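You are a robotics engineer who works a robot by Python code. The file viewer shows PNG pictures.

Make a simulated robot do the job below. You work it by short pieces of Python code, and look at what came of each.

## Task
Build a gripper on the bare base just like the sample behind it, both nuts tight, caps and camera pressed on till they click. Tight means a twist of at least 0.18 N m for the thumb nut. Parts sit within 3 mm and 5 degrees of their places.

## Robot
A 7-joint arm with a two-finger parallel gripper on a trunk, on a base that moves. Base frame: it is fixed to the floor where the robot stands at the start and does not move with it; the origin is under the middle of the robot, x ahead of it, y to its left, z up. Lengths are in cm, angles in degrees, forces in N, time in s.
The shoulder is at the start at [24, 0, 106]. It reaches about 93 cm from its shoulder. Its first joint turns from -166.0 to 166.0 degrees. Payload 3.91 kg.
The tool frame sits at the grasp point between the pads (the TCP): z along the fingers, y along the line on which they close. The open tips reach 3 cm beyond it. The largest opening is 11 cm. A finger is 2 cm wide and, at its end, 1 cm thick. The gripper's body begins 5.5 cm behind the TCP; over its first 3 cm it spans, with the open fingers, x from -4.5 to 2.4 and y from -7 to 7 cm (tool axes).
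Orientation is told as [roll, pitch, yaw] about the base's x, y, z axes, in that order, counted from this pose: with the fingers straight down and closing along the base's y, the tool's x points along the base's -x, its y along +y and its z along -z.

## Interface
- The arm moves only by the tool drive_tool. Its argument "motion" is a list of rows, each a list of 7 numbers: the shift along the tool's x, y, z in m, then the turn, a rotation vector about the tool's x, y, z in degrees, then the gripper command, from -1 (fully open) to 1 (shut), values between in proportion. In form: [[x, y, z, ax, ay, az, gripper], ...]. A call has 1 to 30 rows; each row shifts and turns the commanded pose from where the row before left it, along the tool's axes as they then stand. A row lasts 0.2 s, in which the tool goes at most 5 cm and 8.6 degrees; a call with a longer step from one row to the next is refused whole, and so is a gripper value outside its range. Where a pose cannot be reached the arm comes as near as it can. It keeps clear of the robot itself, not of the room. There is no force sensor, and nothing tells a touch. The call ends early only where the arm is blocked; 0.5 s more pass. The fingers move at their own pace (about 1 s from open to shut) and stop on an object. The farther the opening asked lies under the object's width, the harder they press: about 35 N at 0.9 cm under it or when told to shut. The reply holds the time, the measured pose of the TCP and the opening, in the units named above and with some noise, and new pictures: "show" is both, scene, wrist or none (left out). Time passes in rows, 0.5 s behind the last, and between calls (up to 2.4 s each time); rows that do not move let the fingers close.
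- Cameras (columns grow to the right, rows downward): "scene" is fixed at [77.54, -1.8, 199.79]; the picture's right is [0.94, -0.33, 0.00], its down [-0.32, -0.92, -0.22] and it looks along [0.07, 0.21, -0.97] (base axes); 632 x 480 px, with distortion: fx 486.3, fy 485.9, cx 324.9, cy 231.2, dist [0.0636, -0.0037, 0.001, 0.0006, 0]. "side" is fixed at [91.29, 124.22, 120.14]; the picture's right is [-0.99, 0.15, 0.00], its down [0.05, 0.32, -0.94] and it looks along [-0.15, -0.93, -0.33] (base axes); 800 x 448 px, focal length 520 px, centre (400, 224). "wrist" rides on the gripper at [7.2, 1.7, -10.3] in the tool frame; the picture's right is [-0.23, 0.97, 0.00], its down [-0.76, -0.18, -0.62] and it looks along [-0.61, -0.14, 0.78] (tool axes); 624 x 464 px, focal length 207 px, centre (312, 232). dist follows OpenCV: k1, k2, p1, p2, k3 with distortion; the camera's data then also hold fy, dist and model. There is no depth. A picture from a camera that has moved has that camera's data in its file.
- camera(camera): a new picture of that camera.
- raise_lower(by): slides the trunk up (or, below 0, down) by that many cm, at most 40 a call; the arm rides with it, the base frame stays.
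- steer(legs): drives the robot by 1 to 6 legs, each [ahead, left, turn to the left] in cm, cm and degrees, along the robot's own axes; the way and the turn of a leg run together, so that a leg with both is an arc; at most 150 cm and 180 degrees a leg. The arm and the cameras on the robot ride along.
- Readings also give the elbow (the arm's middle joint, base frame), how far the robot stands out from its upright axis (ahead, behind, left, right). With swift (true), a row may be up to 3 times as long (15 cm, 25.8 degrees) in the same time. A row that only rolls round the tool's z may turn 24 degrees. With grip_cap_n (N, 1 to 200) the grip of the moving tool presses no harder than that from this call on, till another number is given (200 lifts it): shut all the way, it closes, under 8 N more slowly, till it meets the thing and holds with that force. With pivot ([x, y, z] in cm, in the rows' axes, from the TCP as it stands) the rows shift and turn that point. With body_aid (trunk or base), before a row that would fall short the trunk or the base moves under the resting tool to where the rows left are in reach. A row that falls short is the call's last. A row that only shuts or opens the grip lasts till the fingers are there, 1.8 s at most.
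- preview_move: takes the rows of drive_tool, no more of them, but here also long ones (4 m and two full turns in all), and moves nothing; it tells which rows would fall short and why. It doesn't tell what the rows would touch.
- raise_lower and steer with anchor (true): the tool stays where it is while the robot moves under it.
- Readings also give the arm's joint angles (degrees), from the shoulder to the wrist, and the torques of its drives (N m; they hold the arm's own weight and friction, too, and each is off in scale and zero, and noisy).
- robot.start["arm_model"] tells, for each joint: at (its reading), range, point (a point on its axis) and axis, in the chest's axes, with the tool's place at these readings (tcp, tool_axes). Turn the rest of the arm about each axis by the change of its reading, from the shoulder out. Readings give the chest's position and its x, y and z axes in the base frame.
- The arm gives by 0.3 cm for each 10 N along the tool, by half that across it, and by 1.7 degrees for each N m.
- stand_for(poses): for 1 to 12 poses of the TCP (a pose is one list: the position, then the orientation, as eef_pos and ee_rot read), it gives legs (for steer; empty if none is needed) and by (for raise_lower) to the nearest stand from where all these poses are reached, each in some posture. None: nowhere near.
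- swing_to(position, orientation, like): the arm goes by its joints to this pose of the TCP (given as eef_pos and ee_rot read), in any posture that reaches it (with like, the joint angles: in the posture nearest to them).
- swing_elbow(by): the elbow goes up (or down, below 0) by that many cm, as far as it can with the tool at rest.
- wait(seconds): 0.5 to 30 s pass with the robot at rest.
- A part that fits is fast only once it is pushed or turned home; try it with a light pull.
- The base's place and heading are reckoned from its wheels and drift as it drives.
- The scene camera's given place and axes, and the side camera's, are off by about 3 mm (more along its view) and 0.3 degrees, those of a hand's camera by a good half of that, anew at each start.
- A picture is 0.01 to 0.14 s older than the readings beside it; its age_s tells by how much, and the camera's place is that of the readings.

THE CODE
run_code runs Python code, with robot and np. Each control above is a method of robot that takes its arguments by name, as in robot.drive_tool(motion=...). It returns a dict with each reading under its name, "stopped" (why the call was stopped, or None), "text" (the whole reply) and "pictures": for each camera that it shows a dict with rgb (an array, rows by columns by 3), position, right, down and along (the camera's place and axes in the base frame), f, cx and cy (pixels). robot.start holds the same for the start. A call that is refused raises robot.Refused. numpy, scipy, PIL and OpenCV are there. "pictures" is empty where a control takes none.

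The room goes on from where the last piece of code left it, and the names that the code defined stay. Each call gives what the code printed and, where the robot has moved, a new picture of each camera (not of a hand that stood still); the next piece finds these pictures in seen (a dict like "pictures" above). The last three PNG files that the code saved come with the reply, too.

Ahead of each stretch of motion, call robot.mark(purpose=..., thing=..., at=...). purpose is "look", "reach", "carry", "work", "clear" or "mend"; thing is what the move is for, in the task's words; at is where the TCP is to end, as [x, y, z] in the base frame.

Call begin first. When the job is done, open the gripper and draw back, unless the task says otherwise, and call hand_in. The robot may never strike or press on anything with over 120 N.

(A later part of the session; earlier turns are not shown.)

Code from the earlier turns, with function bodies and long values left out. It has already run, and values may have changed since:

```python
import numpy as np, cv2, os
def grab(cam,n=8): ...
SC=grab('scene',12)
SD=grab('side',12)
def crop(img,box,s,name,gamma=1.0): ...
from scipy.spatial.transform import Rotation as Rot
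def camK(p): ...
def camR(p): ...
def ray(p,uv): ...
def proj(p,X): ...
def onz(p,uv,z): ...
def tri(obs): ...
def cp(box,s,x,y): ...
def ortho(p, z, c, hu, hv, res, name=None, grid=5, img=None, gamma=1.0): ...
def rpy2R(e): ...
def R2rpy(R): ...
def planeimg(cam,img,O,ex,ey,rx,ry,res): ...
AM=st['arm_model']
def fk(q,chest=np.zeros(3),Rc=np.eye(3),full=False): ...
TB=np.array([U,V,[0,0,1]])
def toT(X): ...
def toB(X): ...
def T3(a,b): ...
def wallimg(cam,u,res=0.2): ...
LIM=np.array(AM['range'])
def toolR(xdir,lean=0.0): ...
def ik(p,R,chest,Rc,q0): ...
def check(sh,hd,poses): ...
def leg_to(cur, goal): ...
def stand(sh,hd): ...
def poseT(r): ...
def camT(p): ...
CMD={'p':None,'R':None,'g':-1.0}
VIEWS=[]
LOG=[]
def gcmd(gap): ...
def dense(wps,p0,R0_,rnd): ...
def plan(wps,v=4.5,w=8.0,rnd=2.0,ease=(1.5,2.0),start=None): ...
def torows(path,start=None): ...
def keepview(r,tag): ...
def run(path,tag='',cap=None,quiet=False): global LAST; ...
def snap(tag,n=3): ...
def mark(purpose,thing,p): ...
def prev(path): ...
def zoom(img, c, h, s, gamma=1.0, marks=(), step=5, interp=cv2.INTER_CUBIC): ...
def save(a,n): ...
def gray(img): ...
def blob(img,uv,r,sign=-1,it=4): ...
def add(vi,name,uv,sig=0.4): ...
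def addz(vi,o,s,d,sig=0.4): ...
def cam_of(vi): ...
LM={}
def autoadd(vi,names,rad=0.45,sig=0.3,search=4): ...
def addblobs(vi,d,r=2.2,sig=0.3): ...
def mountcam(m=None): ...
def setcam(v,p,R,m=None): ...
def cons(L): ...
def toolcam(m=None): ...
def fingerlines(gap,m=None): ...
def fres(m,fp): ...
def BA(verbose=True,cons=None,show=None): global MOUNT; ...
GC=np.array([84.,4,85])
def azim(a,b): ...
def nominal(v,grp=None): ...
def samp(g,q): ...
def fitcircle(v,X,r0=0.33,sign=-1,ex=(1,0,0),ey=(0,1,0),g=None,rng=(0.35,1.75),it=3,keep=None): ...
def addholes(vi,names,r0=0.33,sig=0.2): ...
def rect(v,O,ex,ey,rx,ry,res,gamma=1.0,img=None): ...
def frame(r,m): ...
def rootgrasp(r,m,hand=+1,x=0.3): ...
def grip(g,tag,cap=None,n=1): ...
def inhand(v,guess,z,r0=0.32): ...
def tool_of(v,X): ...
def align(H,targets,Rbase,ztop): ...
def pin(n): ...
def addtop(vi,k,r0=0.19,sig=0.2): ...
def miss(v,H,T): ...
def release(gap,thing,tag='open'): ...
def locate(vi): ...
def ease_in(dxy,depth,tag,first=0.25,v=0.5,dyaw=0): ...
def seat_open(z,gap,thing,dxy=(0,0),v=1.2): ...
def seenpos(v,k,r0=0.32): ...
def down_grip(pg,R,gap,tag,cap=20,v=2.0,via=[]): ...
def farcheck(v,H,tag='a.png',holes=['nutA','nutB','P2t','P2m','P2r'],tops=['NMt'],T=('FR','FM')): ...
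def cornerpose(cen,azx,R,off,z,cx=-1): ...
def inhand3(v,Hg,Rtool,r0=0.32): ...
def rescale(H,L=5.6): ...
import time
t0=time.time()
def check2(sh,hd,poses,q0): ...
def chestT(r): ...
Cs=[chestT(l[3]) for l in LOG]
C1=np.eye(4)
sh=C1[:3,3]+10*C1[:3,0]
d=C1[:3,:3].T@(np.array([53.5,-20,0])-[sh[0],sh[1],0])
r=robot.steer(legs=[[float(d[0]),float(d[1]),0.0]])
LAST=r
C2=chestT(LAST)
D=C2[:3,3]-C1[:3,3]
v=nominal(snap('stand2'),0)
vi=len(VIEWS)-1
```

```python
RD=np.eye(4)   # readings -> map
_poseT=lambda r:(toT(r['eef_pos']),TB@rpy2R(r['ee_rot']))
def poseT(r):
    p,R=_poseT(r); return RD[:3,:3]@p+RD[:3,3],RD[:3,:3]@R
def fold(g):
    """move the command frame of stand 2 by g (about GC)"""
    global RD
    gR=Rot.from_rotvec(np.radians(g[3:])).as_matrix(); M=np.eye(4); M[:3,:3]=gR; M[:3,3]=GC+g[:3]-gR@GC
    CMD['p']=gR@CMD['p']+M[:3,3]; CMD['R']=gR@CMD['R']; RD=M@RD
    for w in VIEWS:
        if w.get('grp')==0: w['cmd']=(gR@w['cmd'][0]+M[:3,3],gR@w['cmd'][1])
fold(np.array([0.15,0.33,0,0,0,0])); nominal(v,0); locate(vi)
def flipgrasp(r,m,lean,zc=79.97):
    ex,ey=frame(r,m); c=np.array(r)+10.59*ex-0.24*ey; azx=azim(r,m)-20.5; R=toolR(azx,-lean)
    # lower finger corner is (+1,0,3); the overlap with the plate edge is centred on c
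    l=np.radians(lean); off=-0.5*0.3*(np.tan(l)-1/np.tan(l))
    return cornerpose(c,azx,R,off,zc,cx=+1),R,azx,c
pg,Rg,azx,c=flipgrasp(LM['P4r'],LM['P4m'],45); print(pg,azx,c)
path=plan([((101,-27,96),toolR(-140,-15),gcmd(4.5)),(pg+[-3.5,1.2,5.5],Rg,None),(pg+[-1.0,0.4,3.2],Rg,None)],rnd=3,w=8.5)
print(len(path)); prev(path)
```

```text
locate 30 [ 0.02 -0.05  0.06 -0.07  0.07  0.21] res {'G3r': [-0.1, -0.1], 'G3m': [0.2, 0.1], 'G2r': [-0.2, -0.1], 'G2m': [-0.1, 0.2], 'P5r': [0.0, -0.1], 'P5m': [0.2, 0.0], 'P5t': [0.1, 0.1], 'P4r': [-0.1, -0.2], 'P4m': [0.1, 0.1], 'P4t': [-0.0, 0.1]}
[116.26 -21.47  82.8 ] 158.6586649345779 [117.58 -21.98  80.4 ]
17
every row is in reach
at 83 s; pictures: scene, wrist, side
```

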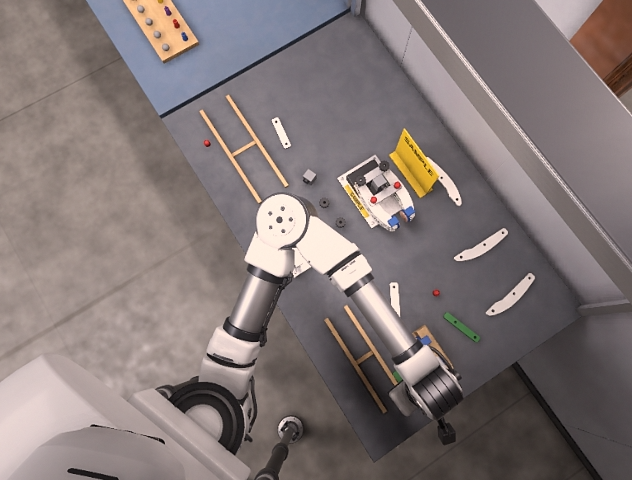

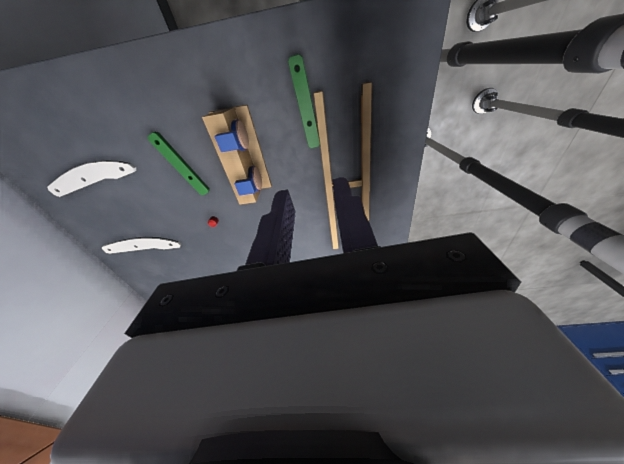

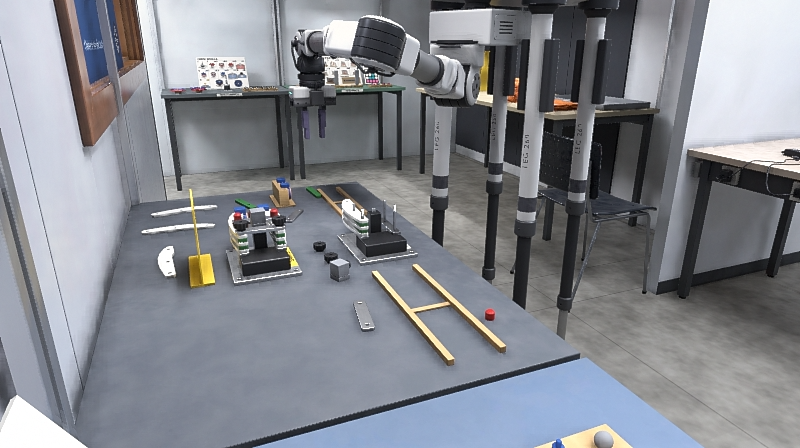

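```python
mark('reach','finger plate to turn over',pg)
run(path,'P4hover'); v=nominal(snap('P4hover'),0); vi=len(VIEWS)-1
OUT=np.array([(-0.8,-0.9),(8.8,-0.9),(10.4,-1.55),(13.7,-1.55),(14.1,-1.2),(13.8,-0.35),(12.4,0.45),(10.8,1.05),(8.4,1.6),(5.8,1.7),(3,1.5),(-0.8,0.9),(-1.2,0.5),(-1.2,-0.5),(-0.8,-0.9)])
def outline(r,m,hand=1):
    ex,ey=frame(r,m); return np.array(r)+OUT[:,:1]*ex+hand*OUT[:,1:]*ey
addholes(vi,['P4t','P4m','P4r'])
save(zoom(v['rgb'],(310,230),(110,70),5,1.0,step=10,marks=[proj(v,outline(LM['P4r'],LM['P4m']))]),'a.png')
```

```text
P4hover rows 17 t 86.3 pos [115.23 -21.11  86.05] err [-0.03 -0.04  0.05] [-0.13  0.05  0.3 ] gap 4.52 
   q [-36.8, 91.0, 104.7, 105.1, 124.5, 38.4, 133.7] tq [-0.26, 16.18, -9.32, -0.78, 0.5, -0.49, -0.1] elbow [ 75.88   7.84 109.85] chestz 109.91
view 31 P4hover
31 P4t [ 0.18 -0.04  0.  ] r 0.342 e 0.009 True
31 P4m [ 0.2  -0.07  0.  ] r 0.287 e 0.024 True
31 P4r [0.22 0.02 0.  ] r 0.343 e 0.114 False
at 86 s; pictures: scene, wrist, side, a.png
```

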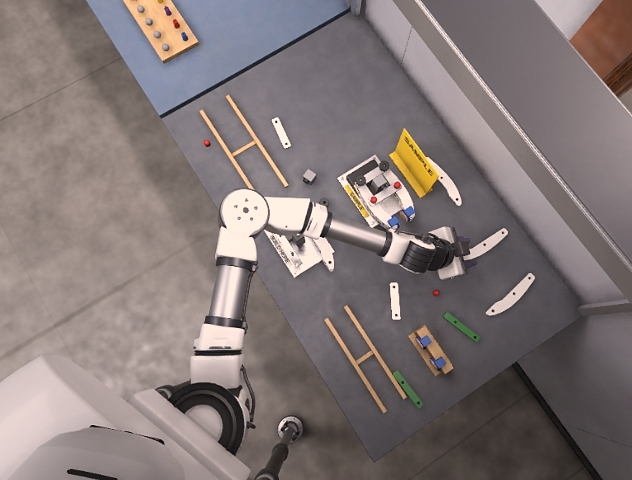

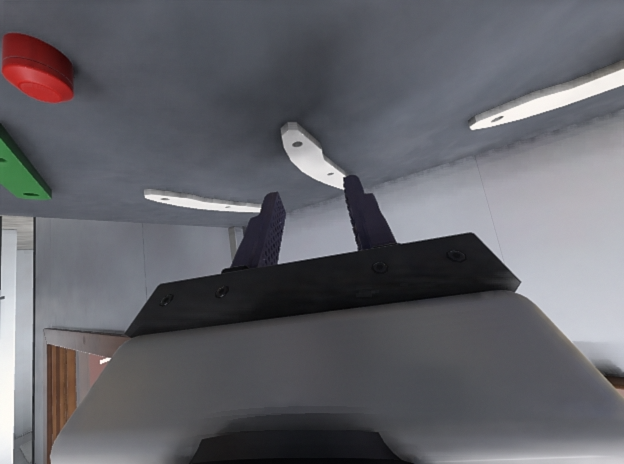

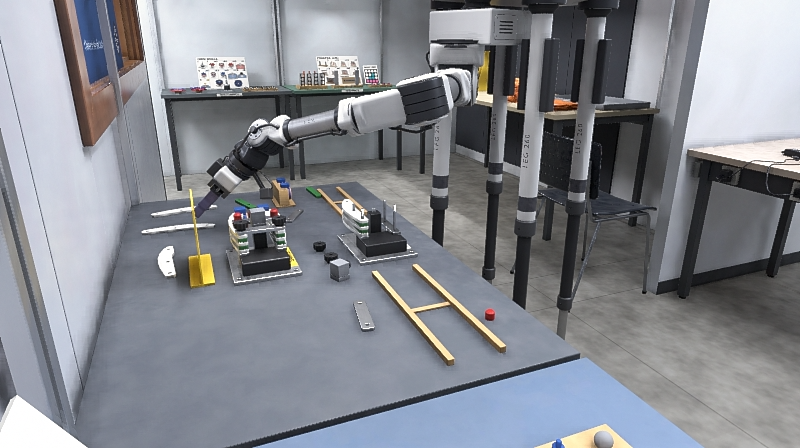

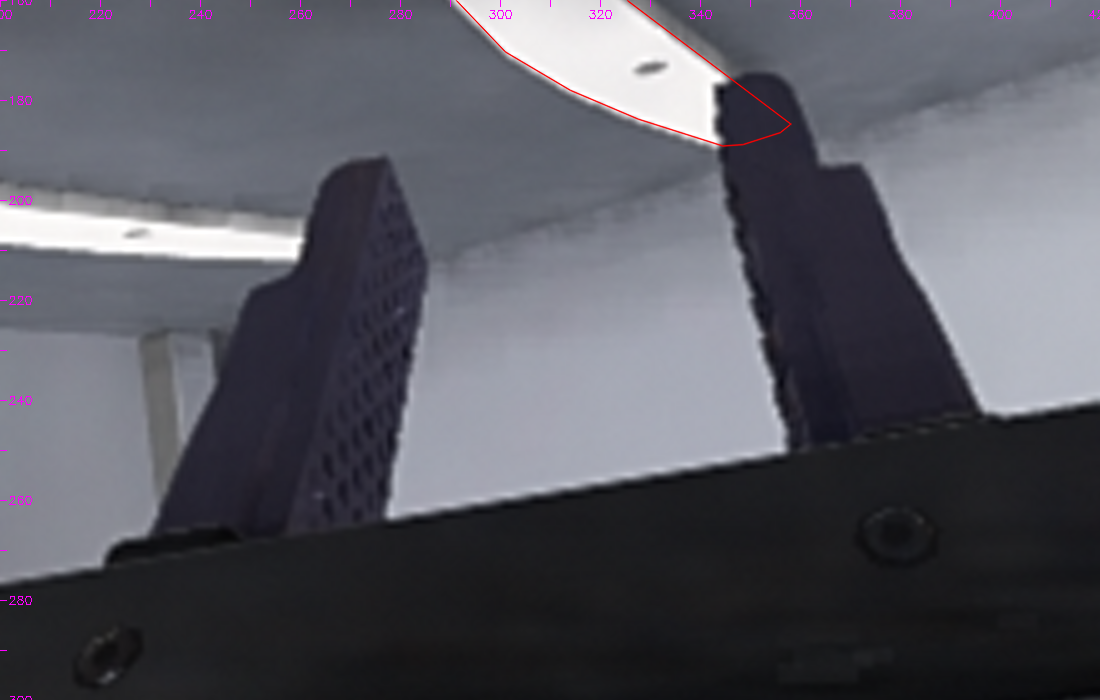

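```python
pg2=pg+[0.14,-0.04,0.0]
v=down_grip(pg2,Rg,4.0,'P4grip',cap=20); vi=len(VIEWS)-1
PL=outline(LM['P4r']+[0.14,-0.04,0],LM['P4m']+[0.14,-0.04,0])
save(zoom(v['rgb'],(320,185),(70,45),8,0.8,step=10,marks=[proj(v,PL)]),'a.png')
```

```text
P4grip rows 6 t 88.8 pos [116.4  -21.66  83.01] err [ 0.   -0.15  0.21] [-0.17 -0.04  0.4 ] gap 2.45 
   q [-34.5, 87.8, 106.6, 101.2, 127.5, 36.9, 133.5] tq [-0.17, 17.58, -9.25, -0.58, 0.41, -0.51, 0.02] elbow [ 77.04   7.05 107.66] chestz 109.91
view 32 P4grip
at 89 s; pictures: scene, wrist, side, a.png
```

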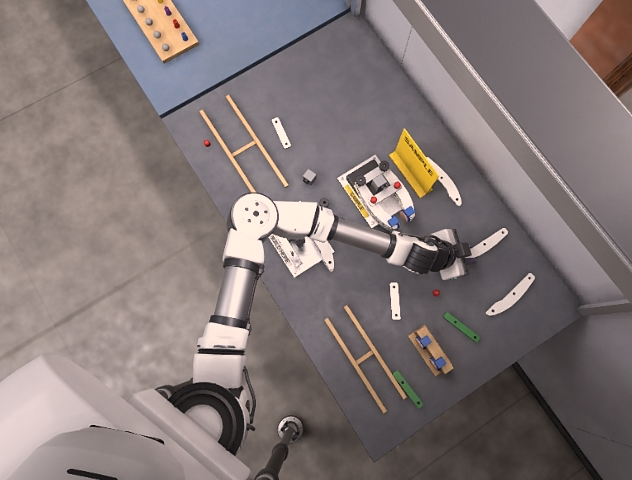

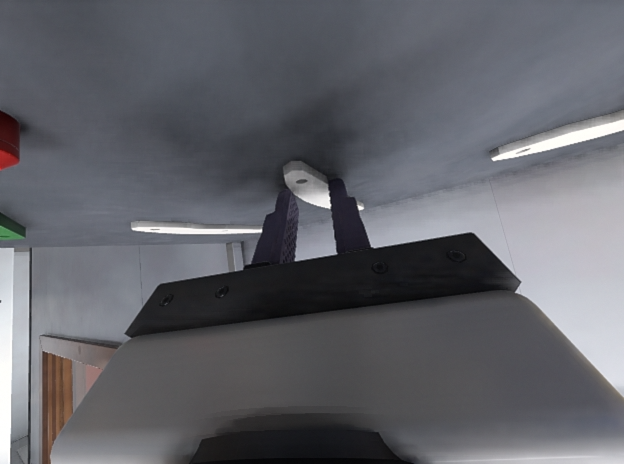

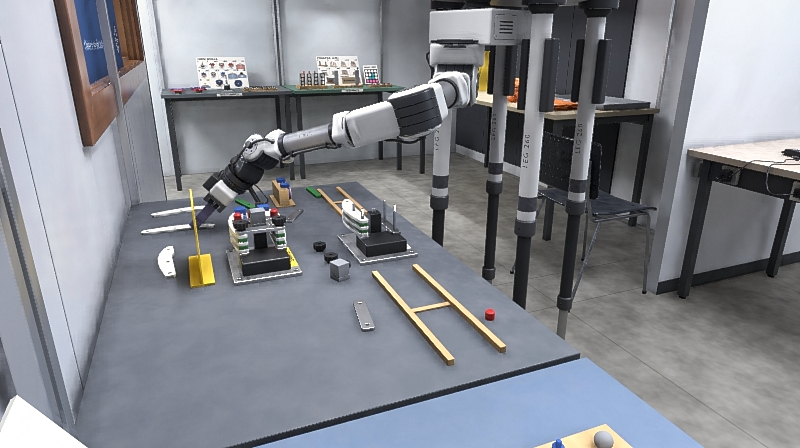

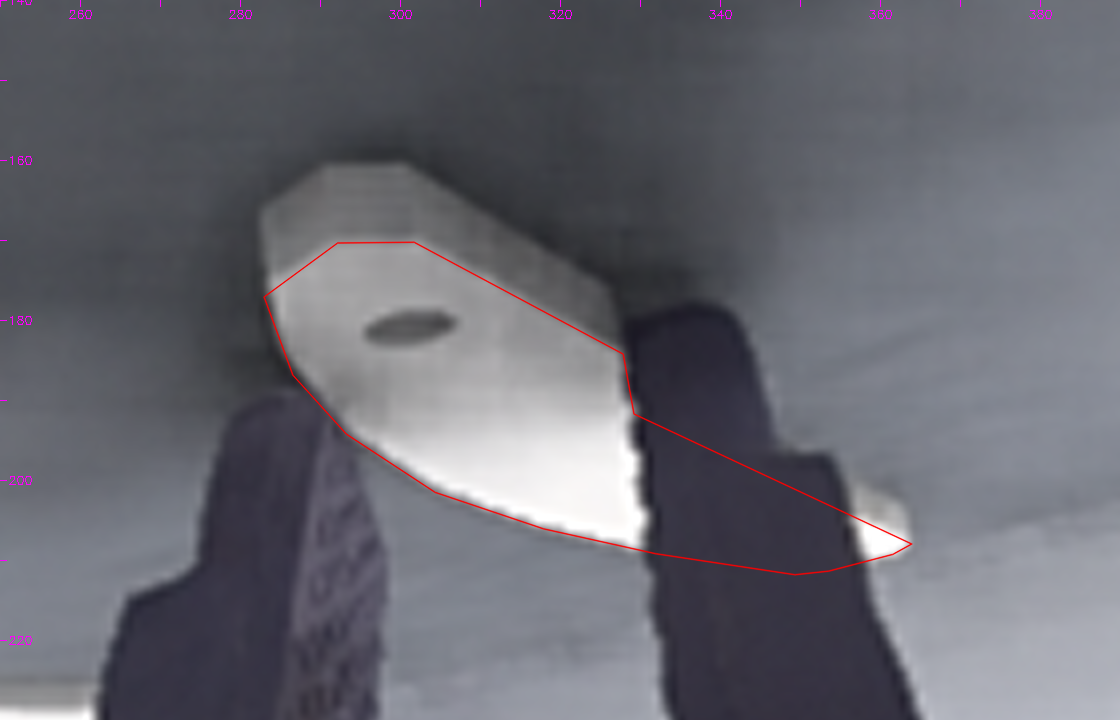

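```python
p=CMD['p']+[0,0,-0.16]
run([(p,CMD['R'],1.0)]*2,'deeper',cap=2)
v=nominal(snap('P4deeper'),0)
save(zoom(v['rgb'],(320,185),(70,45),8,0.8,step=10,marks=[proj(v,PL)]),'a.png')
PLT=(PL-CMD['p'])@CMD['R']     # outline (top face) in tool axes
NRM=CMD['R'].T@np.array([0,0,1.])
PIV=np.array([0.8,0,2.78])
def slerp_roll(p0,R0_,p1,az1,lean1,n,az0,lean0):
    """from camera-under attitude (az0,-lean0) roll by -180 about the tool axis into (az1,+lean1)"""
    out=[]
    for k in range(1,n+1):
        t=k/n; s=t*t*(3-2*t)*0.3+0.7*t
        a=(az0+180)+s*(((az1-(az0+180))+180)%360-180); l=lean0+s*(lean1-lean0)
        R=toolR(a,l)@Rot.from_euler('z',180*(1-s),degrees=True).as_matrix()
        out.append((p0+s*(p1-p0),R,None))
    return out
def lowest(path,pts):
    return np.array([(p+pts@R.T)[:,2].min() for p,R,g in path])
A2=-20.; L2=60.
R2=toolR(A2,L2); W=np.vstack([PLT,PLT-0.5*NRM])@R2.T; k=W[:,2].argmin(); far=W[k]-R2@PIV; print('far end from pivot',far,np.degrees(np.arctan2(-far[2],np.hypot(far[0],far[1]))))
c=CMD['p'].copy()
piv1=np.array([115.5,-21.2,79.9-far[2]+1.0]); p1=piv1-R2@PIV
wps=[(c+[-0.5,0,4],CMD['R'],None)]+slerp_roll(c+[-1.5,0.3,8],CMD['R'],p1,A2,L2,12,azx,45)
path=plan(wps,rnd=1.5,w=8.5); print(len(path),p1); print(lowest(path,PLT)); print(np.array([(p+PLT@R.T)[:,0].max() for p,R,g in path])); print(np.array([(p+PLT@R.T)[:,1].max() for p,R,g in path]))
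CAMB=np.array([(x,y,z) for x,z in [(10.6,-12.7),(8.7,-10.1),(8.9,-13.7)] for y in (0,3.4)]+[(x,y,z) for x in (-2.5,2.5) for y in (-7.3,7.3) for z in (-5.5,-11)])
print(lowest(path,CAMB)); prev(path)
```

```text
deeper rows 2 t 89.7 pos [116.39 -21.66  83.  ] err [-0.01 -0.15  0.36] [-0.31 -0.2   0.33] gap 2.5 
   q [-34.7, 87.5, 106.5, 101.2, 128.1, 36.7, 133.3] tq [-0.42, 15.48, -7.32, -0.44, 0.21, -0.22, -0.13] elbow [ 76.79   6.7  107.42] chestz 109.92
view 33 P4deeper
far end from pivot [  1.31  -4.13 -11.01] 68.50402884123378
24 [112.86 -20.24  92.6 ]
[81.88 85.81 87.69 87.45 86.91 86.29 85.62 84.91 84.17 83.44 82.72 82.02 81.37 80.79 80.31 79.93 79.68 79.57 79.6  79.78 80.01 80.38 80.76 80.9 ]
[129.32 128.59 127.89 127.59 127.22 126.76 126.2  125.57 124.88 124.16 123.43 122.68 121.93 121.18 120.47 119.79 119.16 118.59 118.1  117.68 117.34 117.09
 116.96 116.93]
[-20.67 -20.62 -19.57 -18.58 -17.72 -16.99 -16.42 -16.   -15.74 -15.61 -15.67 -15.9  -16.24 -16.67 -17.26 -17.93 -18.71 -19.59 -20.07 -20.2  -20.23 -20.07
 -19.85 -19.77]
[85.1  88.97 90.92 90.98 90.42 89.91 89.49 89.17 88.97 88.89 88.94 89.12 88.98 88.83 88.81 88.93 89.18 89.57 90.08 90.71 91.45 92.28 92.96 93.19]
every row is in reach
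at 90 s; pictures: scene, wrist, side, a.png
```

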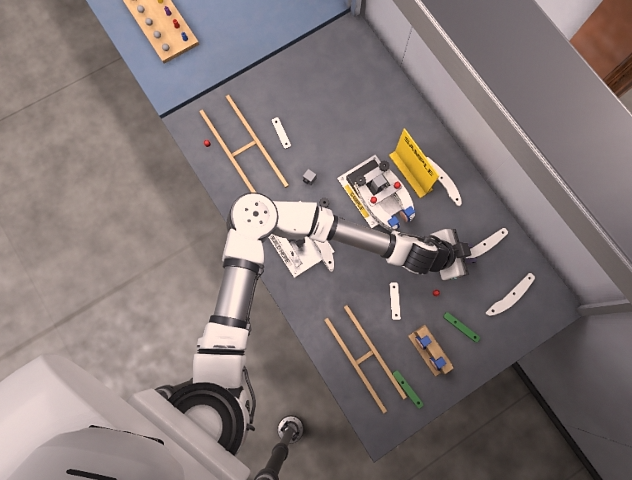

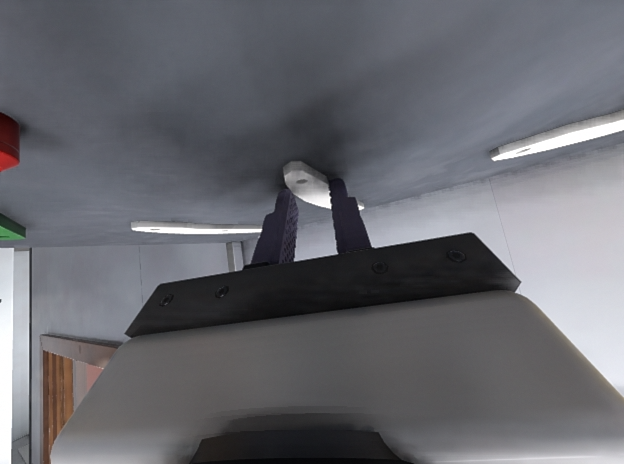

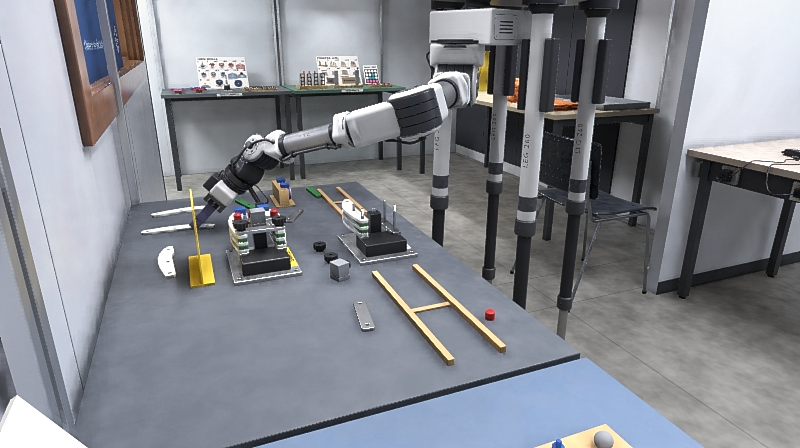

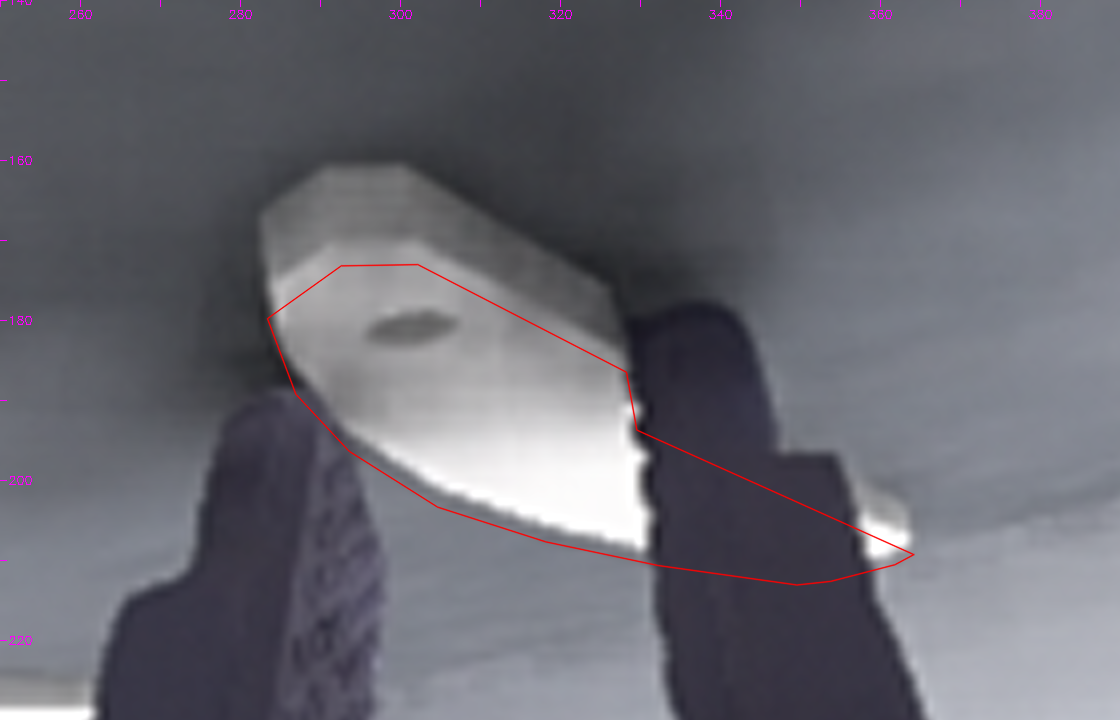

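```python
run([(CMD['p'].copy(),CMD['R'],gcmd(3.0)),(CMD['p'].copy(),CMD['R'],1.0)],'regrip',cap=20)
v=nominal(snap('P4regrip'),0)
save(zoom(v['rgb'],(320,185),(70,45),8,0.8,step=10,marks=[proj(v,PL)]),'a.png')
```

```text
regrip rows 2 t 91.1 pos [116.33 -21.55  82.88] err [-0.07 -0.04  0.24] [-0.04 -0.31  0.31] gap 2.47 
   q [-34.7, 87.5, 106.6, 101.3, 128.6, 36.9, 133.1] tq [-0.92, 15.74, -7.26, -0.22, 0.37, -0.3, -0.11] elbow [ 76.79   6.7  107.42] chestz 109.92
view 34 P4regrip
at 91 s; pictures: scene, wrist, side, a.png
```

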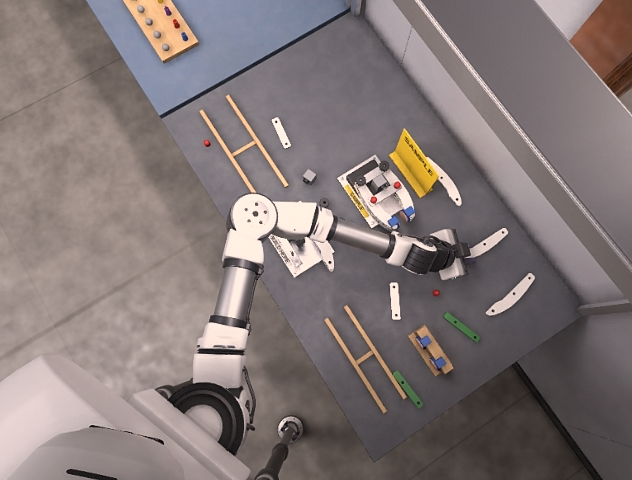

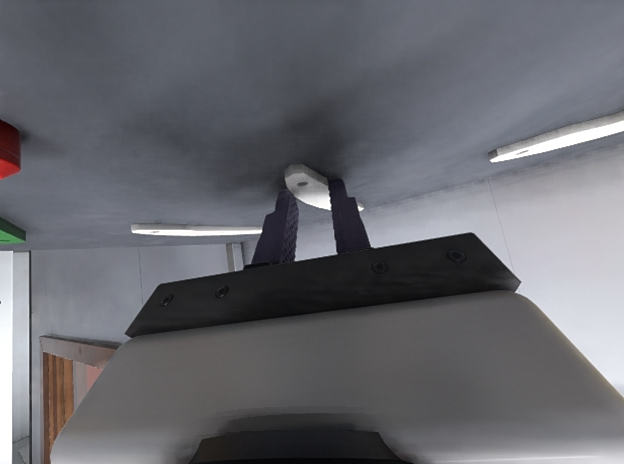

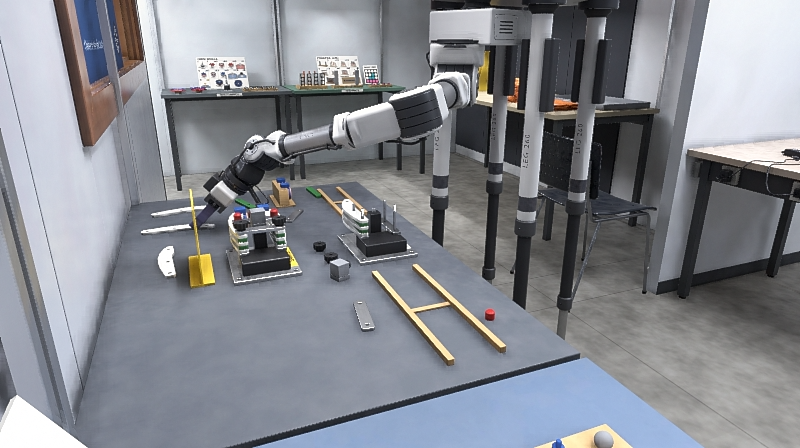

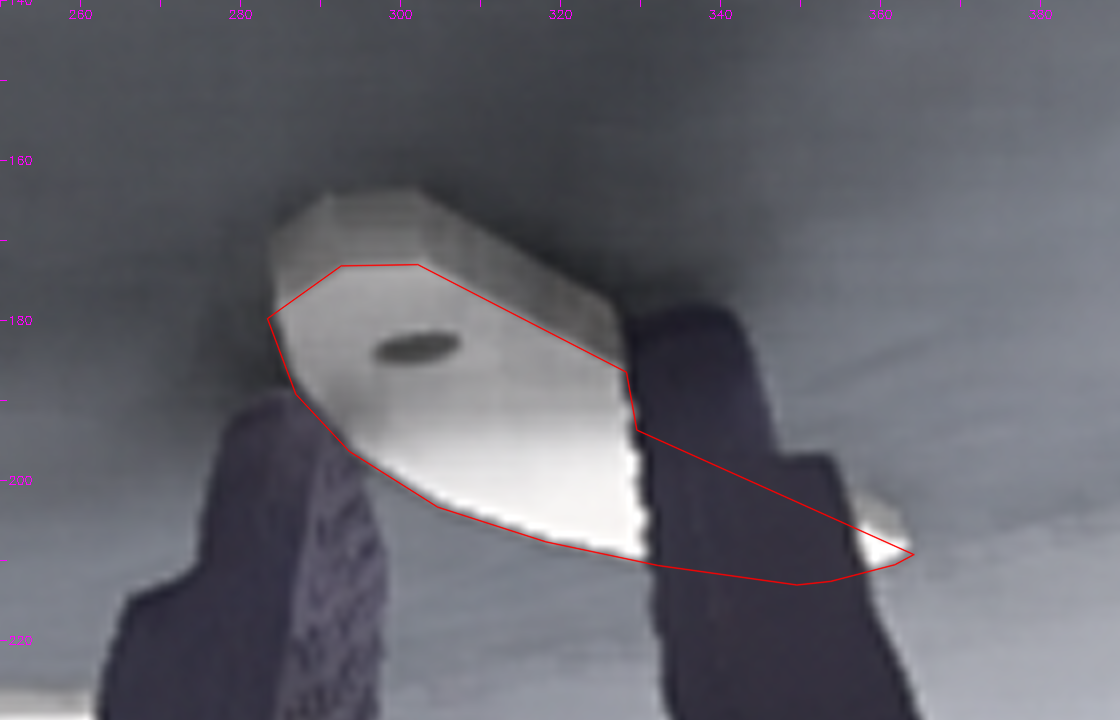

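```python
def roll_plan(PLT,NRM,azx,lean1,piv_xy,A2,L2,lift=[(-0.5,0,4),(-1.5,0.3,9.5)],clear=0.5,apex=2.5):
    R2=toolR(A2,L2); B=np.vstack([PLT,PLT-0.5*NRM]); W=B@R2.T; k=W[:,2].argmin(); far=W[k]-R2@PIV
    c=CMD['p'].copy(); p1=np.array([piv_xy[0],piv_xy[1],79.9-far[2]+clear])-R2@PIV
    rl=slerp_roll(c+lift[-1],CMD['R'],p1,A2,L2,12,azx,lean1)
    rl=[(p+[0,0,apex*np.sin(np.pi*((i+1)/12)**1.3)],R,g) for i,(p,R,g) in enumerate(rl)]
    path=plan([(c+l,CMD['R'],None) for l in lift[:-1]]+rl,rnd=1.5,w=8.5)
    print(len(path),'far',far,'\nlow',lowest(path,B),'\nmax u',max((p+B@R.T)[:,0].max() for p,R,g in path),'\nhand low',lowest(path,CAMB))
    return path,far
path,far=roll_plan(PLT,NRM,azx,45,(117.5,-22.5),A2,L2)
assert lowest(path,np.vstack([PLT,PLT-0.5*NRM])).min()>80.3
mark('work','finger plate, turned over',path[-1][0])
run(path,'P4roll',cap=20); v=nominal(snap('P4rolled'),0)
save(zoom(v['rgb'],(312,200),(110,90),5,0.8,step=10,marks=[proj(toolcam(),PLT-0.5*NRM)]),'a.png')
```

```text
24 far [  1.31  -4.13 -11.01] 
low [81.38 85.63 88.8  88.88 88.54 88.13 87.65 87.12 86.54 85.94 85.32 84.7  84.08 83.49 82.94 82.46 82.02 81.64 81.32 81.08 80.8  80.57 80.43 80.4 ] 
max u 129.32416887101093 
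hand low [85.11 89.3  92.51 92.87 92.52 92.18 91.91 91.74 91.65 91.67 91.77 91.98 91.85 91.65 91.53 91.49 91.52 91.64 91.79 92.01 92.23 92.47 92.63 92.69]
P4roll rows 24 t 96.3 pos [114.06 -21.99  94.61] err [-0.8  -0.45  2.51] [ 22.25  -6.31 -14.21] gap 2.47 
   q [-37.5, 51.0, 68.7, 114.3, 140.6, 65.8, 8.2] tq [3.1, 15.76, -6.79, 2.01, 0.36, -1.01, -0.01] elbow [71.56  2.37 88.28] chestz 109.98
STOPPED time: 96.3
eef_pos: [115.93, 5.9, 94.61]
ee_rot: [-36.1, 49.3, 129.7]
finger_gap: 2.47
joint angles: [-37.5, 51.0, 68.7, 114.3, 140.6, 65.8, 8.2]
joint torques: [3.1, 15.76, -6.79, 2.01, 0.36, -1.01, -0.01]
elbow: [68.86, 19.61, 88.28]
joints allow a turn about the tool's z of: [250.0, -210.0]
trunk travel left (down, up): [-61.4, 6.8]
robot x, y, heading: [36.4, -20.2, 33.8]
stands out: [84.1, 34.0, 34.0, 34.0]
chest position: [48.14, -12.52, 109.98]
chest axes: [[0.8312, 0.5559, 0.0027], [-0.5559, 0.8312, -0.0002], [-0.0023, -0.0014, 1.0]]
stopped in row 22: the arm was blocked; the commanded pose is now the measured one
Traceback (most recent call last):
  File "code54", line 13, in <module>
    run(path,'P4roll',cap=20); v=nominal(snap('P4rolled'),0)
    ~~~^^^^^^^^^^^^^^^^^^^^^^
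  File "code12", line 69, in run
    print('STOPPED',r['text']); raise RuntimeError('stopped')
                                ^^^^^^^^^^^^^^^^^^^^^^^^^^^^^
RuntimeError: stopped
at 96 s; pictures: scene, wrist, side
```

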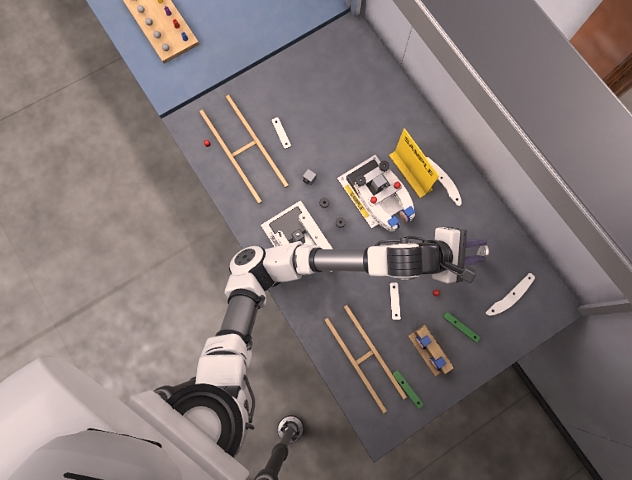

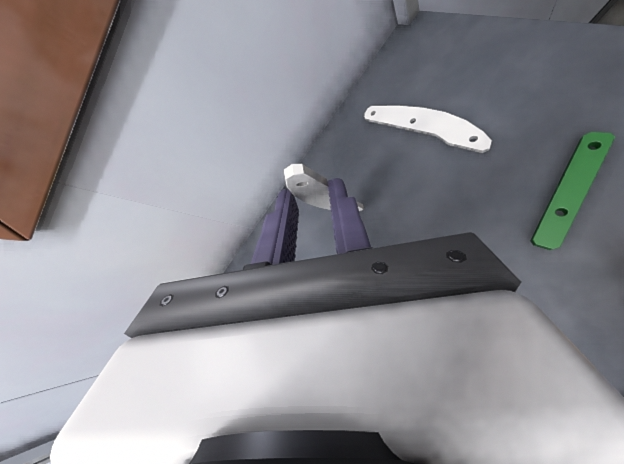

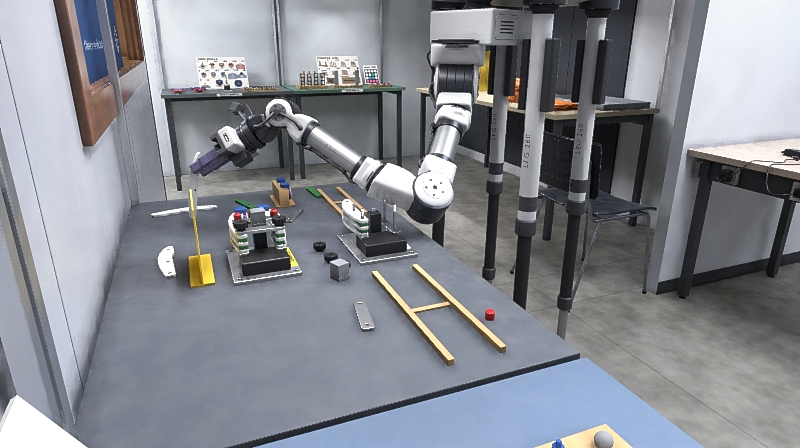

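```python
print(LAST['text'])
s1=grab('side',6); s2=grab('scene',6)
save(np.hstack([zoom(s1['rgb'],(390,215),(65,55),6,1.0,step=10),zoom(SD['rgb'],(390,215),(65,55),6,1.0,step=10)]),'a.png')
save(np.hstack([zoom(s2['rgb'],(290,245),(65,55),6,1.0,step=10),zoom(SC['rgb'],(290,245),(65,55),6,1.0,step=10)]),'b.png')
Cn=chestT(LAST); p_,R_,pts=fk(LAST['joint angles'],Cn[:3,3],Cn[:3,:3],True); print(p_,np.array(pts))
```

```text
time: 96.3
eef_pos: [115.93, 5.9, 94.61]
ee_rot: [-36.1, 49.3, 129.7]
finger_gap: 2.47
joint angles: [-37.5, 51.0, 68.7, 114.3, 140.6, 65.8, 8.2]
joint torques: [3.1, 15.76, -6.79, 2.01, 0.36, -1.01, -0.01]
elbow: [68.86, 19.61, 88.28]
joints allow a turn about the tool's z of: [250.0, -210.0]
trunk travel left (down, up): [-61.4, 6.8]
robot x, y, heading: [36.4, -20.2, 33.8]
stands out: [84.1, 34.0, 34.0, 34.0]
chest position: [48.14, -12.52, 109.98]
chest axes: [[0.8312, 0.5559, 0.0027], [-0.5559, 0.8312, -0.0002], [-0.0023, -0.0014, 1.0]]
stopped in row 22: the arm was blocked; the commanded pose is now the measured one
[113.93 -22.29  94.42] [[ 53.09 -20.41 119.98]
 [ 53.09 -20.41 109.98]
 [ 57.63 -13.34 103.19]
 [ 71.42   2.03  88.32]
 [ 81.62  -2.69  92.65]
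 [ 97.64 -16.22 105.29]
 [103.2  -18.29 101.58]]
at 96 s; pictures: a.png, b.png
```

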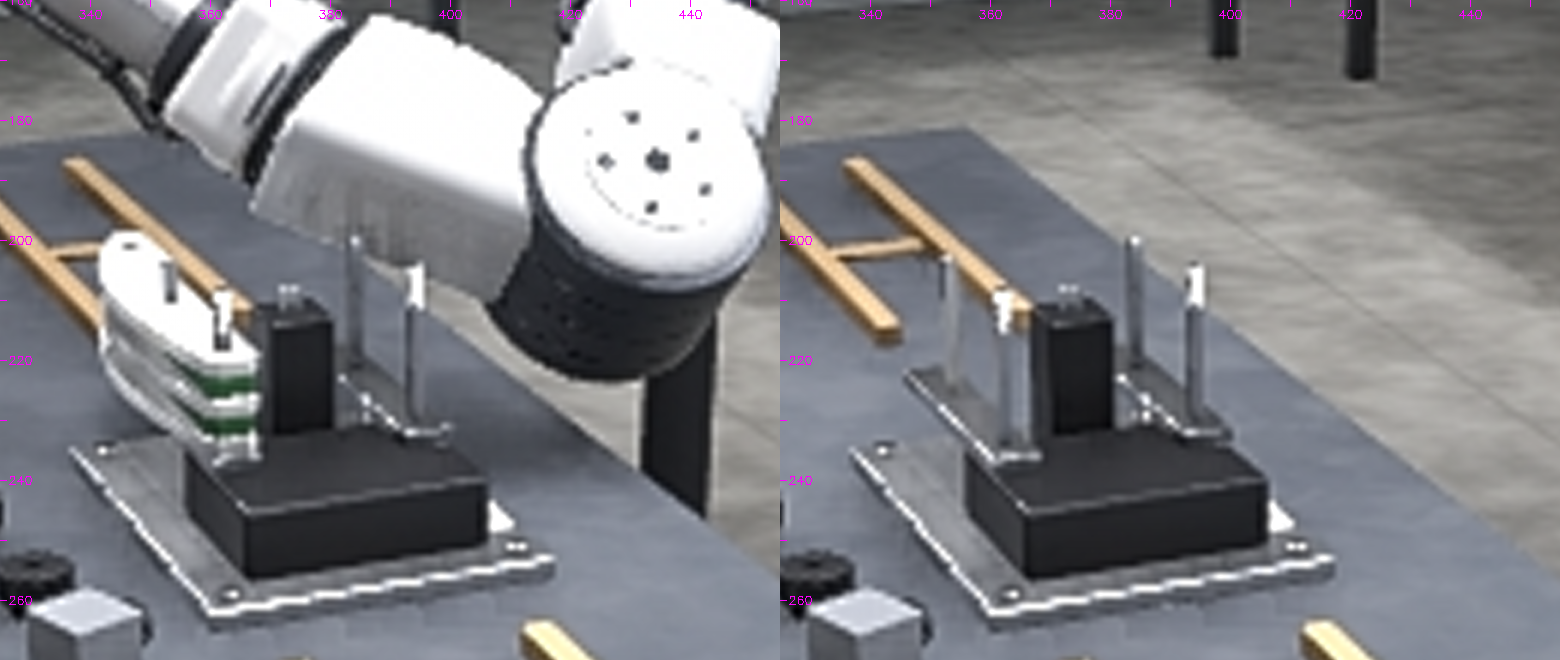

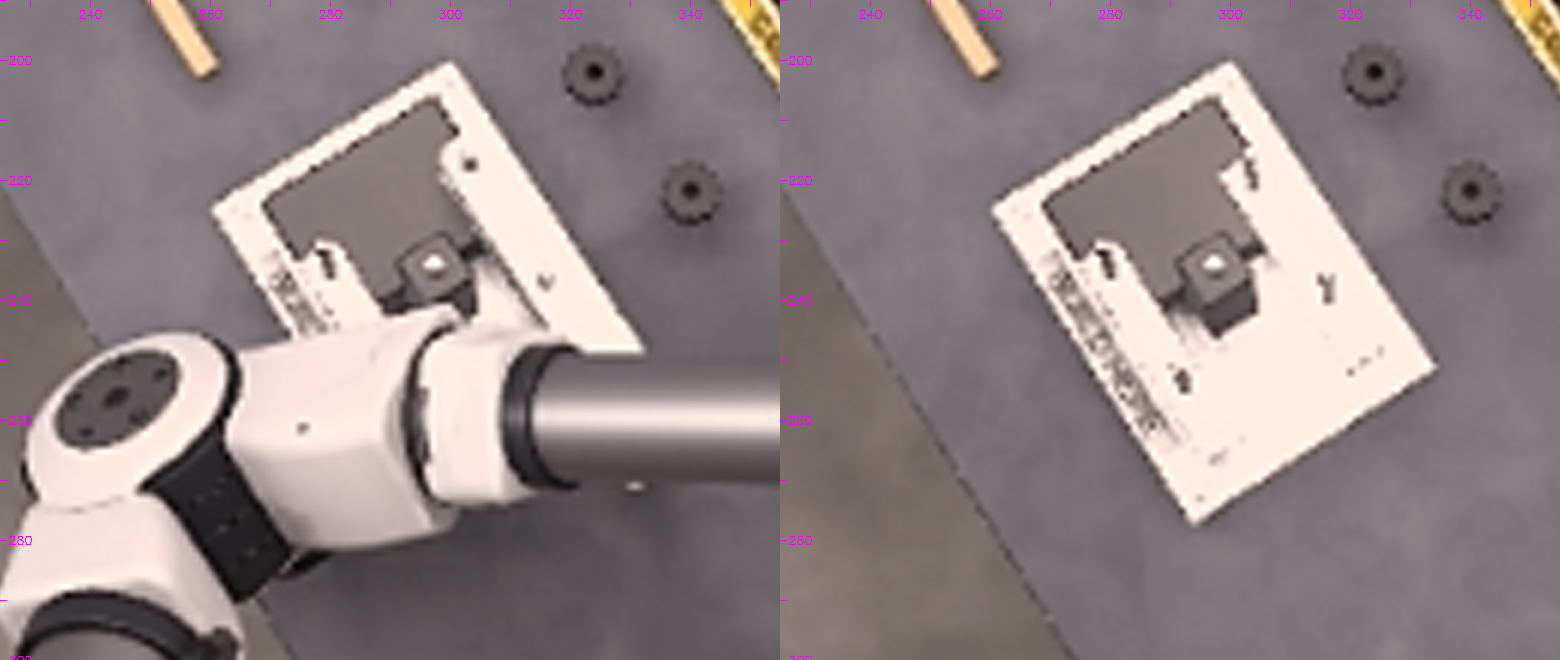

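```python
pm,Rm=poseT(LAST)
mark('mend','forearm off the pin',pm+[0,0,5])
r=robot.raise_lower(by=5); print(r['text']); LAST=r
r=robot.swing_elbow(by=20); print(r['text']); LAST=r
CMD['p'],CMD['R']=poseT(LAST); print(CMD['p'],toT(r['elbow']))
```

```text
time: 97.5
eef_pos: [116.13, 5.95, 99.18]
ee_rot: [-35.8, 49.2, 129.7]
finger_gap: 2.47
joint angles: [-37.5, 51.0, 68.7, 114.3, 140.6, 65.8, 8.3]
joint torques: [0.16, 14.65, -7.66, 3.68, 0.25, -0.86, -0.12]
elbow: [68.99, 19.17, 92.92]
trunk travel left (down, up): [-66.4, 1.8]
robot x, y, heading: [36.42, -20.22, 33.7]
stands out: [84.4, 34.0, 34.0, 34.0]
chest position: [48.32, -12.53, 114.69]
chest axes: [[0.8319, 0.5549, -0.0003], [-0.5549, 0.8319, 0.0], [0.0002, 0.0001, 1.0]]
time: 99.1
eef_pos: [116.11, 5.83, 99.34]
ee_rot: [-35.9, 49.0, 129.7]
finger_gap: 2.47
joint angles: [-42.8, 86.1, 95.0, 114.2, 137.6, 41.5, -25.1]
joint torques: [-0.18, 15.36, -9.49, -0.37, 0.46, -0.7, -0.1]
elbow: [68.53, 27.07, 112.31]
trunk travel left (down, up): [-66.4, 1.8]
robot x, y, heading: [36.42, -20.22, 33.7]
stands out: [84.3, 34.0, 34.0, 34.0]
chest position: [48.26, -12.56, 115.2]
chest axes: [[0.8319, 0.5549, 0.0003], [-0.5549, 0.8319, 0.0001], [-0.0002, -0.0003, 1.0]]
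[114.22 -22.1   99.34] [ 73.04   9.69 112.31]
at 99 s; pictures: scene, wrist, side
```

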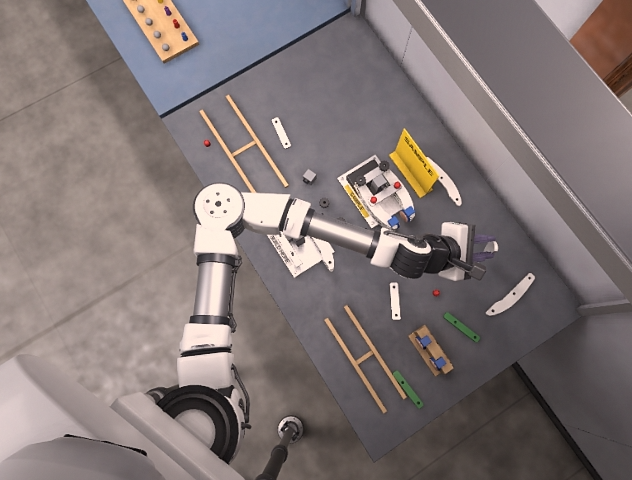

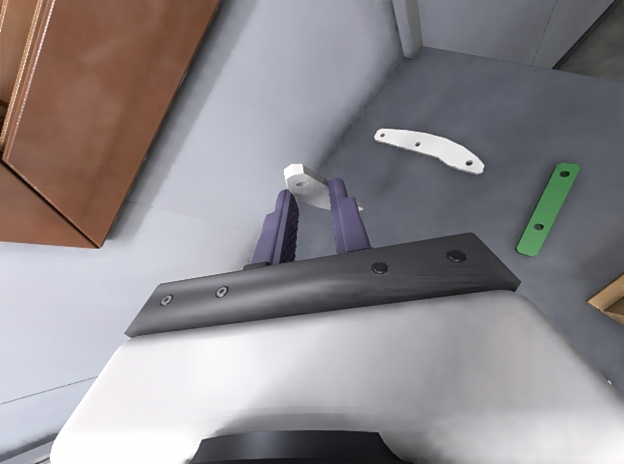

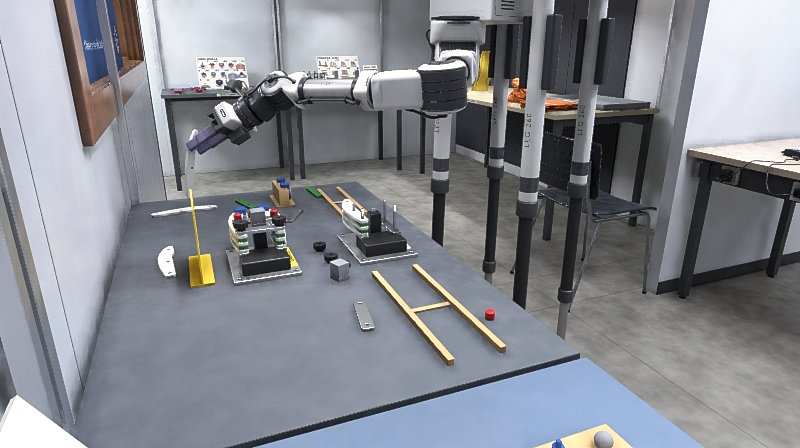

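```python
def jac(q,C):
    T=np.eye(4); Z=[];P=[]
    for i in range(7):
        ax=np.array(AM['axis'][i],float); ax/=np.linalg.norm(ax); p=np.array(AM['point'][i],float)
        P.append((T@np.r_[p,1])[:3]); Z.append(T[:3,:3]@ax)
        R=Rot.from_rotvec(ax*np.radians(q[i]-AM['at'][i])).as_matrix(); M=np.eye(4);M[:3,:3]=R;M[:3,3]=p-R@p; T=T@M
    p=(T@np.r_[AM['tcp'],1])[:3]; R=T[:3,:3]@np.array(AM['tool_axes']).T
    Rc=C[:3,:3]; J=np.vstack([np.array([Rc@np.cross(z,p-x) for z,x in zip(Z,P)]).T/100,np.array([Rc@z for z in Z]).T])
    return J,C[:3,3]+Rc@p,Rc@R,C[:3,3]+np.array(P)@Rc.T
def simarm(path,q,C,Wt=np.ones(7),qrest=None,k=0.0,sub=2):
    q=np.array(q,float); out=[]
    for p,R,g in path:
        for it in range(4):
            J,pp,RR,P=jac(q,C); e=np.r_[(p-pp)/100,Rot.from_matrix(R@RR.T).as_rotvec()]*(0.5 if it==0 else 1)
            Wi=np.diag(1/np.array(Wt)); Jp=Wi@J.T@np.linalg.inv(J@Wi@J.T+1e-6*np.eye(6)); dq=np.degrees(Jp@e)
            if qrest is not None and it<2: dq+=k/2*(np.eye(7)-Jp@J)@(qrest-q)
            q=q+dq
        out.append((q.copy(),jac(q,C)[3]))
    return out
def chestM(r):
    return RD@chestT(r)
Cm_=chestM(LOG[-2][3]); q0=LOG[-2][3]['joint angles']
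for kk in (0,0.02,0.05):
    o=simarm(path[:22],q0,Cm_,qrest=np.array(q0),k=kk); print(kk,np.round(o[19][0]),np.round(o[20][0]),o[20][1][3])
o=simarm(path[:22],q0,Cm_); print([round(x[1][3][2],1) for x in o])
pm,Rm=poseT(LOG[-1][3]); print([round(np.degrees(Rot.from_matrix(Rm@R.T).magnitude()),1) for p,R,g in path[15:]])
print(LOG[-1][3]['joint angles'])
```

```text
0 [-38.  50.  69. 113. 141.  65.   8.] [-37.  48.  67. 113. 142.  65.   2.] [71.31  1.09 86.63]
0.02 [-37.  50.  68. 113. 141.  65.   8.] [-37.  47.  66. 113. 142.  66.   2.] [71.3   0.77 86.34]
0.05 [-37.  49.  67. 113. 141.  66.   9.] [-36.  46.  65. 113. 143.  66.   3.] [71.3   0.42 86.03]
[np.float64(108.4), np.float64(110.8), np.float64(111.6), np.float64(110.6), np.float64(109.3), np.float64(107.9), np.float64(106.6), np.float64(105.2), np.float64(103.8), np.float64(102.4), np.float64(101.0), np.float64(99.5), np.float64(98.1), np.float64(96.6), np.float64(95.1), np.float64(93.7), np.float64(92.2), np.float64(90.8), np.float64(89.4), np.float64(88.0), np.float64(86.6), np.float64(85.3)]
[np.float64(32.1), np.float64(23.6), np.float64(15.2), np.float64(6.7), np.float64(1.8), np.float64(10.2), np.float64(18.7), np.float64(25.0), np.float64(27.1)]
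[-37.5, 51.0, 68.7, 114.3, 140.6, 65.8, 8.2]
at 99 s; pictures: none, as the robot has not moved
```

```python
BOX=[((78,91,-8,13),90.5),((101,114.5,-8.5,13),91),((117.5,119.5,-4,10.5),94.6),((92.5,98,-42,-29.5),86),((70,134,-49,120),80)]
def boxdist(X):
    d=np.full(len(X),1e9)
    for (u0,u1,v0,v1),z in BOX:
        e=np.c_[np.maximum(np.maximum(u0-X[:,0],X[:,0]-u1),0),np.maximum(np.maximum(v0-X[:,1],X[:,1]-v1),0),np.maximum(X[:,2]-z,0)]
        d=np.minimum(d,np.linalg.norm(e,axis=1))
    return np.minimum(d,133.5-X[:,0])
def armcheck(path,q=None,C=None,show=True):
    q=LAST['joint angles'] if q is None else q; C=chestM(LAST) if C is None else C
    o=simarm(path,q,C); t=np.linspace(0,1,9)[:,None]; cl=[]
    for qq,P in o:
        a=boxdist(P[1]+t*(P[3]-P[1])).min()-7.5; b=boxdist(P[3]+t*(P[5]-P[3])).min()-7; c=boxdist(P[5]+t*(P[6]-P[5])).min()-6.5
        cl.append((a,b,c))
    Q=np.array([x[0] for x in o]); marg=np.minimum(Q-LIM[:,0],LIM[:,1]-Q).min(0); ez=np.array([x[1][3][2] for x in o]); cl=np.array(cl)
    if show: print('arm: clear upper/fore/wrist',cl.min(0),'elbow z %.1f..%.1f end %.1f'%(ez.min(),ez.max(),ez[-1]),'\n     limit margins',np.round(marg),'end q',np.round(Q[-1]))
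    return cl.min(),marg.min(),Q[-1]
def go(path,tag,cap=None,minc=2.0):
    c,m,q=armcheck(path); assert c>minc,'arm clearance'; assert m>1,'joint limit'
    return run(path,tag,cap=cap)
def fold(g,grp=1):
    global RD
    gR=Rot.from_rotvec(np.radians(g[3:])).as_matrix(); M=np.eye(4); M[:3,:3]=gR; M[:3,3]=GC+g[:3]-gR@GC
    CMD['p']=gR@CMD['p']+M[:3,3]; CMD['R']=gR@CMD['R']; RD=M@RD
    for w in VIEWS:
        if w.get('grp')==grp: w['cmd']=(gR@w['cmd'][0]+M[:3,3],gR@w['cmd'][1])
CURG=1; CMD['p'][2]-=0.12
v=nominal(snap('aftermend'),1); vi=len(VIEWS)-1
addholes(vi,['P5r','P5m','P5t','G2r','G2m']); locate(vi)
R2=toolR(A2,L2); piv1=np.array([117.5,-22.5,79.9-far[2]+0.4]); p1=piv1-R2@PIV
pathA=plan([(p1+[0,0,1.5],R2,None),(p1,R2,None)],v=2.5,w=8.5,rnd=1)
print(lowest(pathA,np.vstack([PLT,PLT-0.5*NRM]))); c,m,q=armcheck(pathA)
def laydown(piv1,far,A2,L2,drag=2.5,n=14,zend=80.13):
    a=np.radians(A2); d=np.array([np.cos(a),np.sin(a),0]); h0=-far[2]; s0=far@d; L=np.hypot(h0,s0); th0=np.arctan2(h0,s0); wp=[]
    for k in range(1,n+1):
        t=k/n; th=th0*(1-t); back=L*np.cos(th)-s0+drag*(1-(1-t)**2)
        z=79.9+L*np.sin(th)+(zend-79.9)*t
        R=toolR(A2,L2*(1-t)); pv=np.array([piv1[0],piv1[1],0])-d*back; pv[2]=z
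        wp.append((pv-R@PIV,R,None))
    return wp
wp=laydown(piv1,far,A2,L2); pathB=plan(wp,v=1.6,w=6,rnd=0.5,start=(p1,R2,1.0),ease=(2,3)); print(len(pathB),pathB[-1][0]); armcheck(pathB,q)
TIPS=np.array([(x,y,3) for x in (-1,1) for y in (-2.3,2.3)]); print(lowest(pathB,TIPS))
```

```text
view 35 aftermend
35 P5r [-0.02 -0.03  0.  ] r 0.298 e 0.014 True
35 P5m [-0.01 -0.02  0.  ] r 0.307 e 0.016 True
35 P5t [-0.05  0.    0.  ] r 0.323 e 0.028 True
35 G2r [-0.05  0.05  0.  ] r 0.322 e 0.009 True
35 G2m [-0.04  0.01  0.  ] r 0.332 e 0.010 True
locate 35 [ 0.02  0.01 -0.01 -0.03  0.05  0.13] res {'P5r': [0.0, 0.0], 'P5m': [0.1, 0.1], 'P5t': [-0.1, -0.0], 'G2r': [0.2, -0.2], 'G2m': [-0.2, 0.1]}
[86.18 84.77 83.46 82.25 80.84 80.3 ]
arm: clear upper/fore/wrist [5.27 3.88 5.41] elbow z 101.1..111.4 end 101.1 
     limit margins [119.  39.  52.  33.  17.  72. 131.] end q [-45.  67.  94. 110. 147.  42. -41.]
13 [106.25 -18.4   82.91]
arm: clear upper/fore/wrist [5.62 4.25 4.79] elbow z 101.5..110.9 end 110.5 
     limit margins [118.  40.  46.  33.  18.  36. 131.] end q [-30.  84. 101.  94.  97.  79. -26.]
[89.46 88.98 88.54 87.94 87.18 86.3  85.3  84.2  83.03 81.8  80.75 80.12 79.91]
at 99 s; pictures: none, as the robot has not moved
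```

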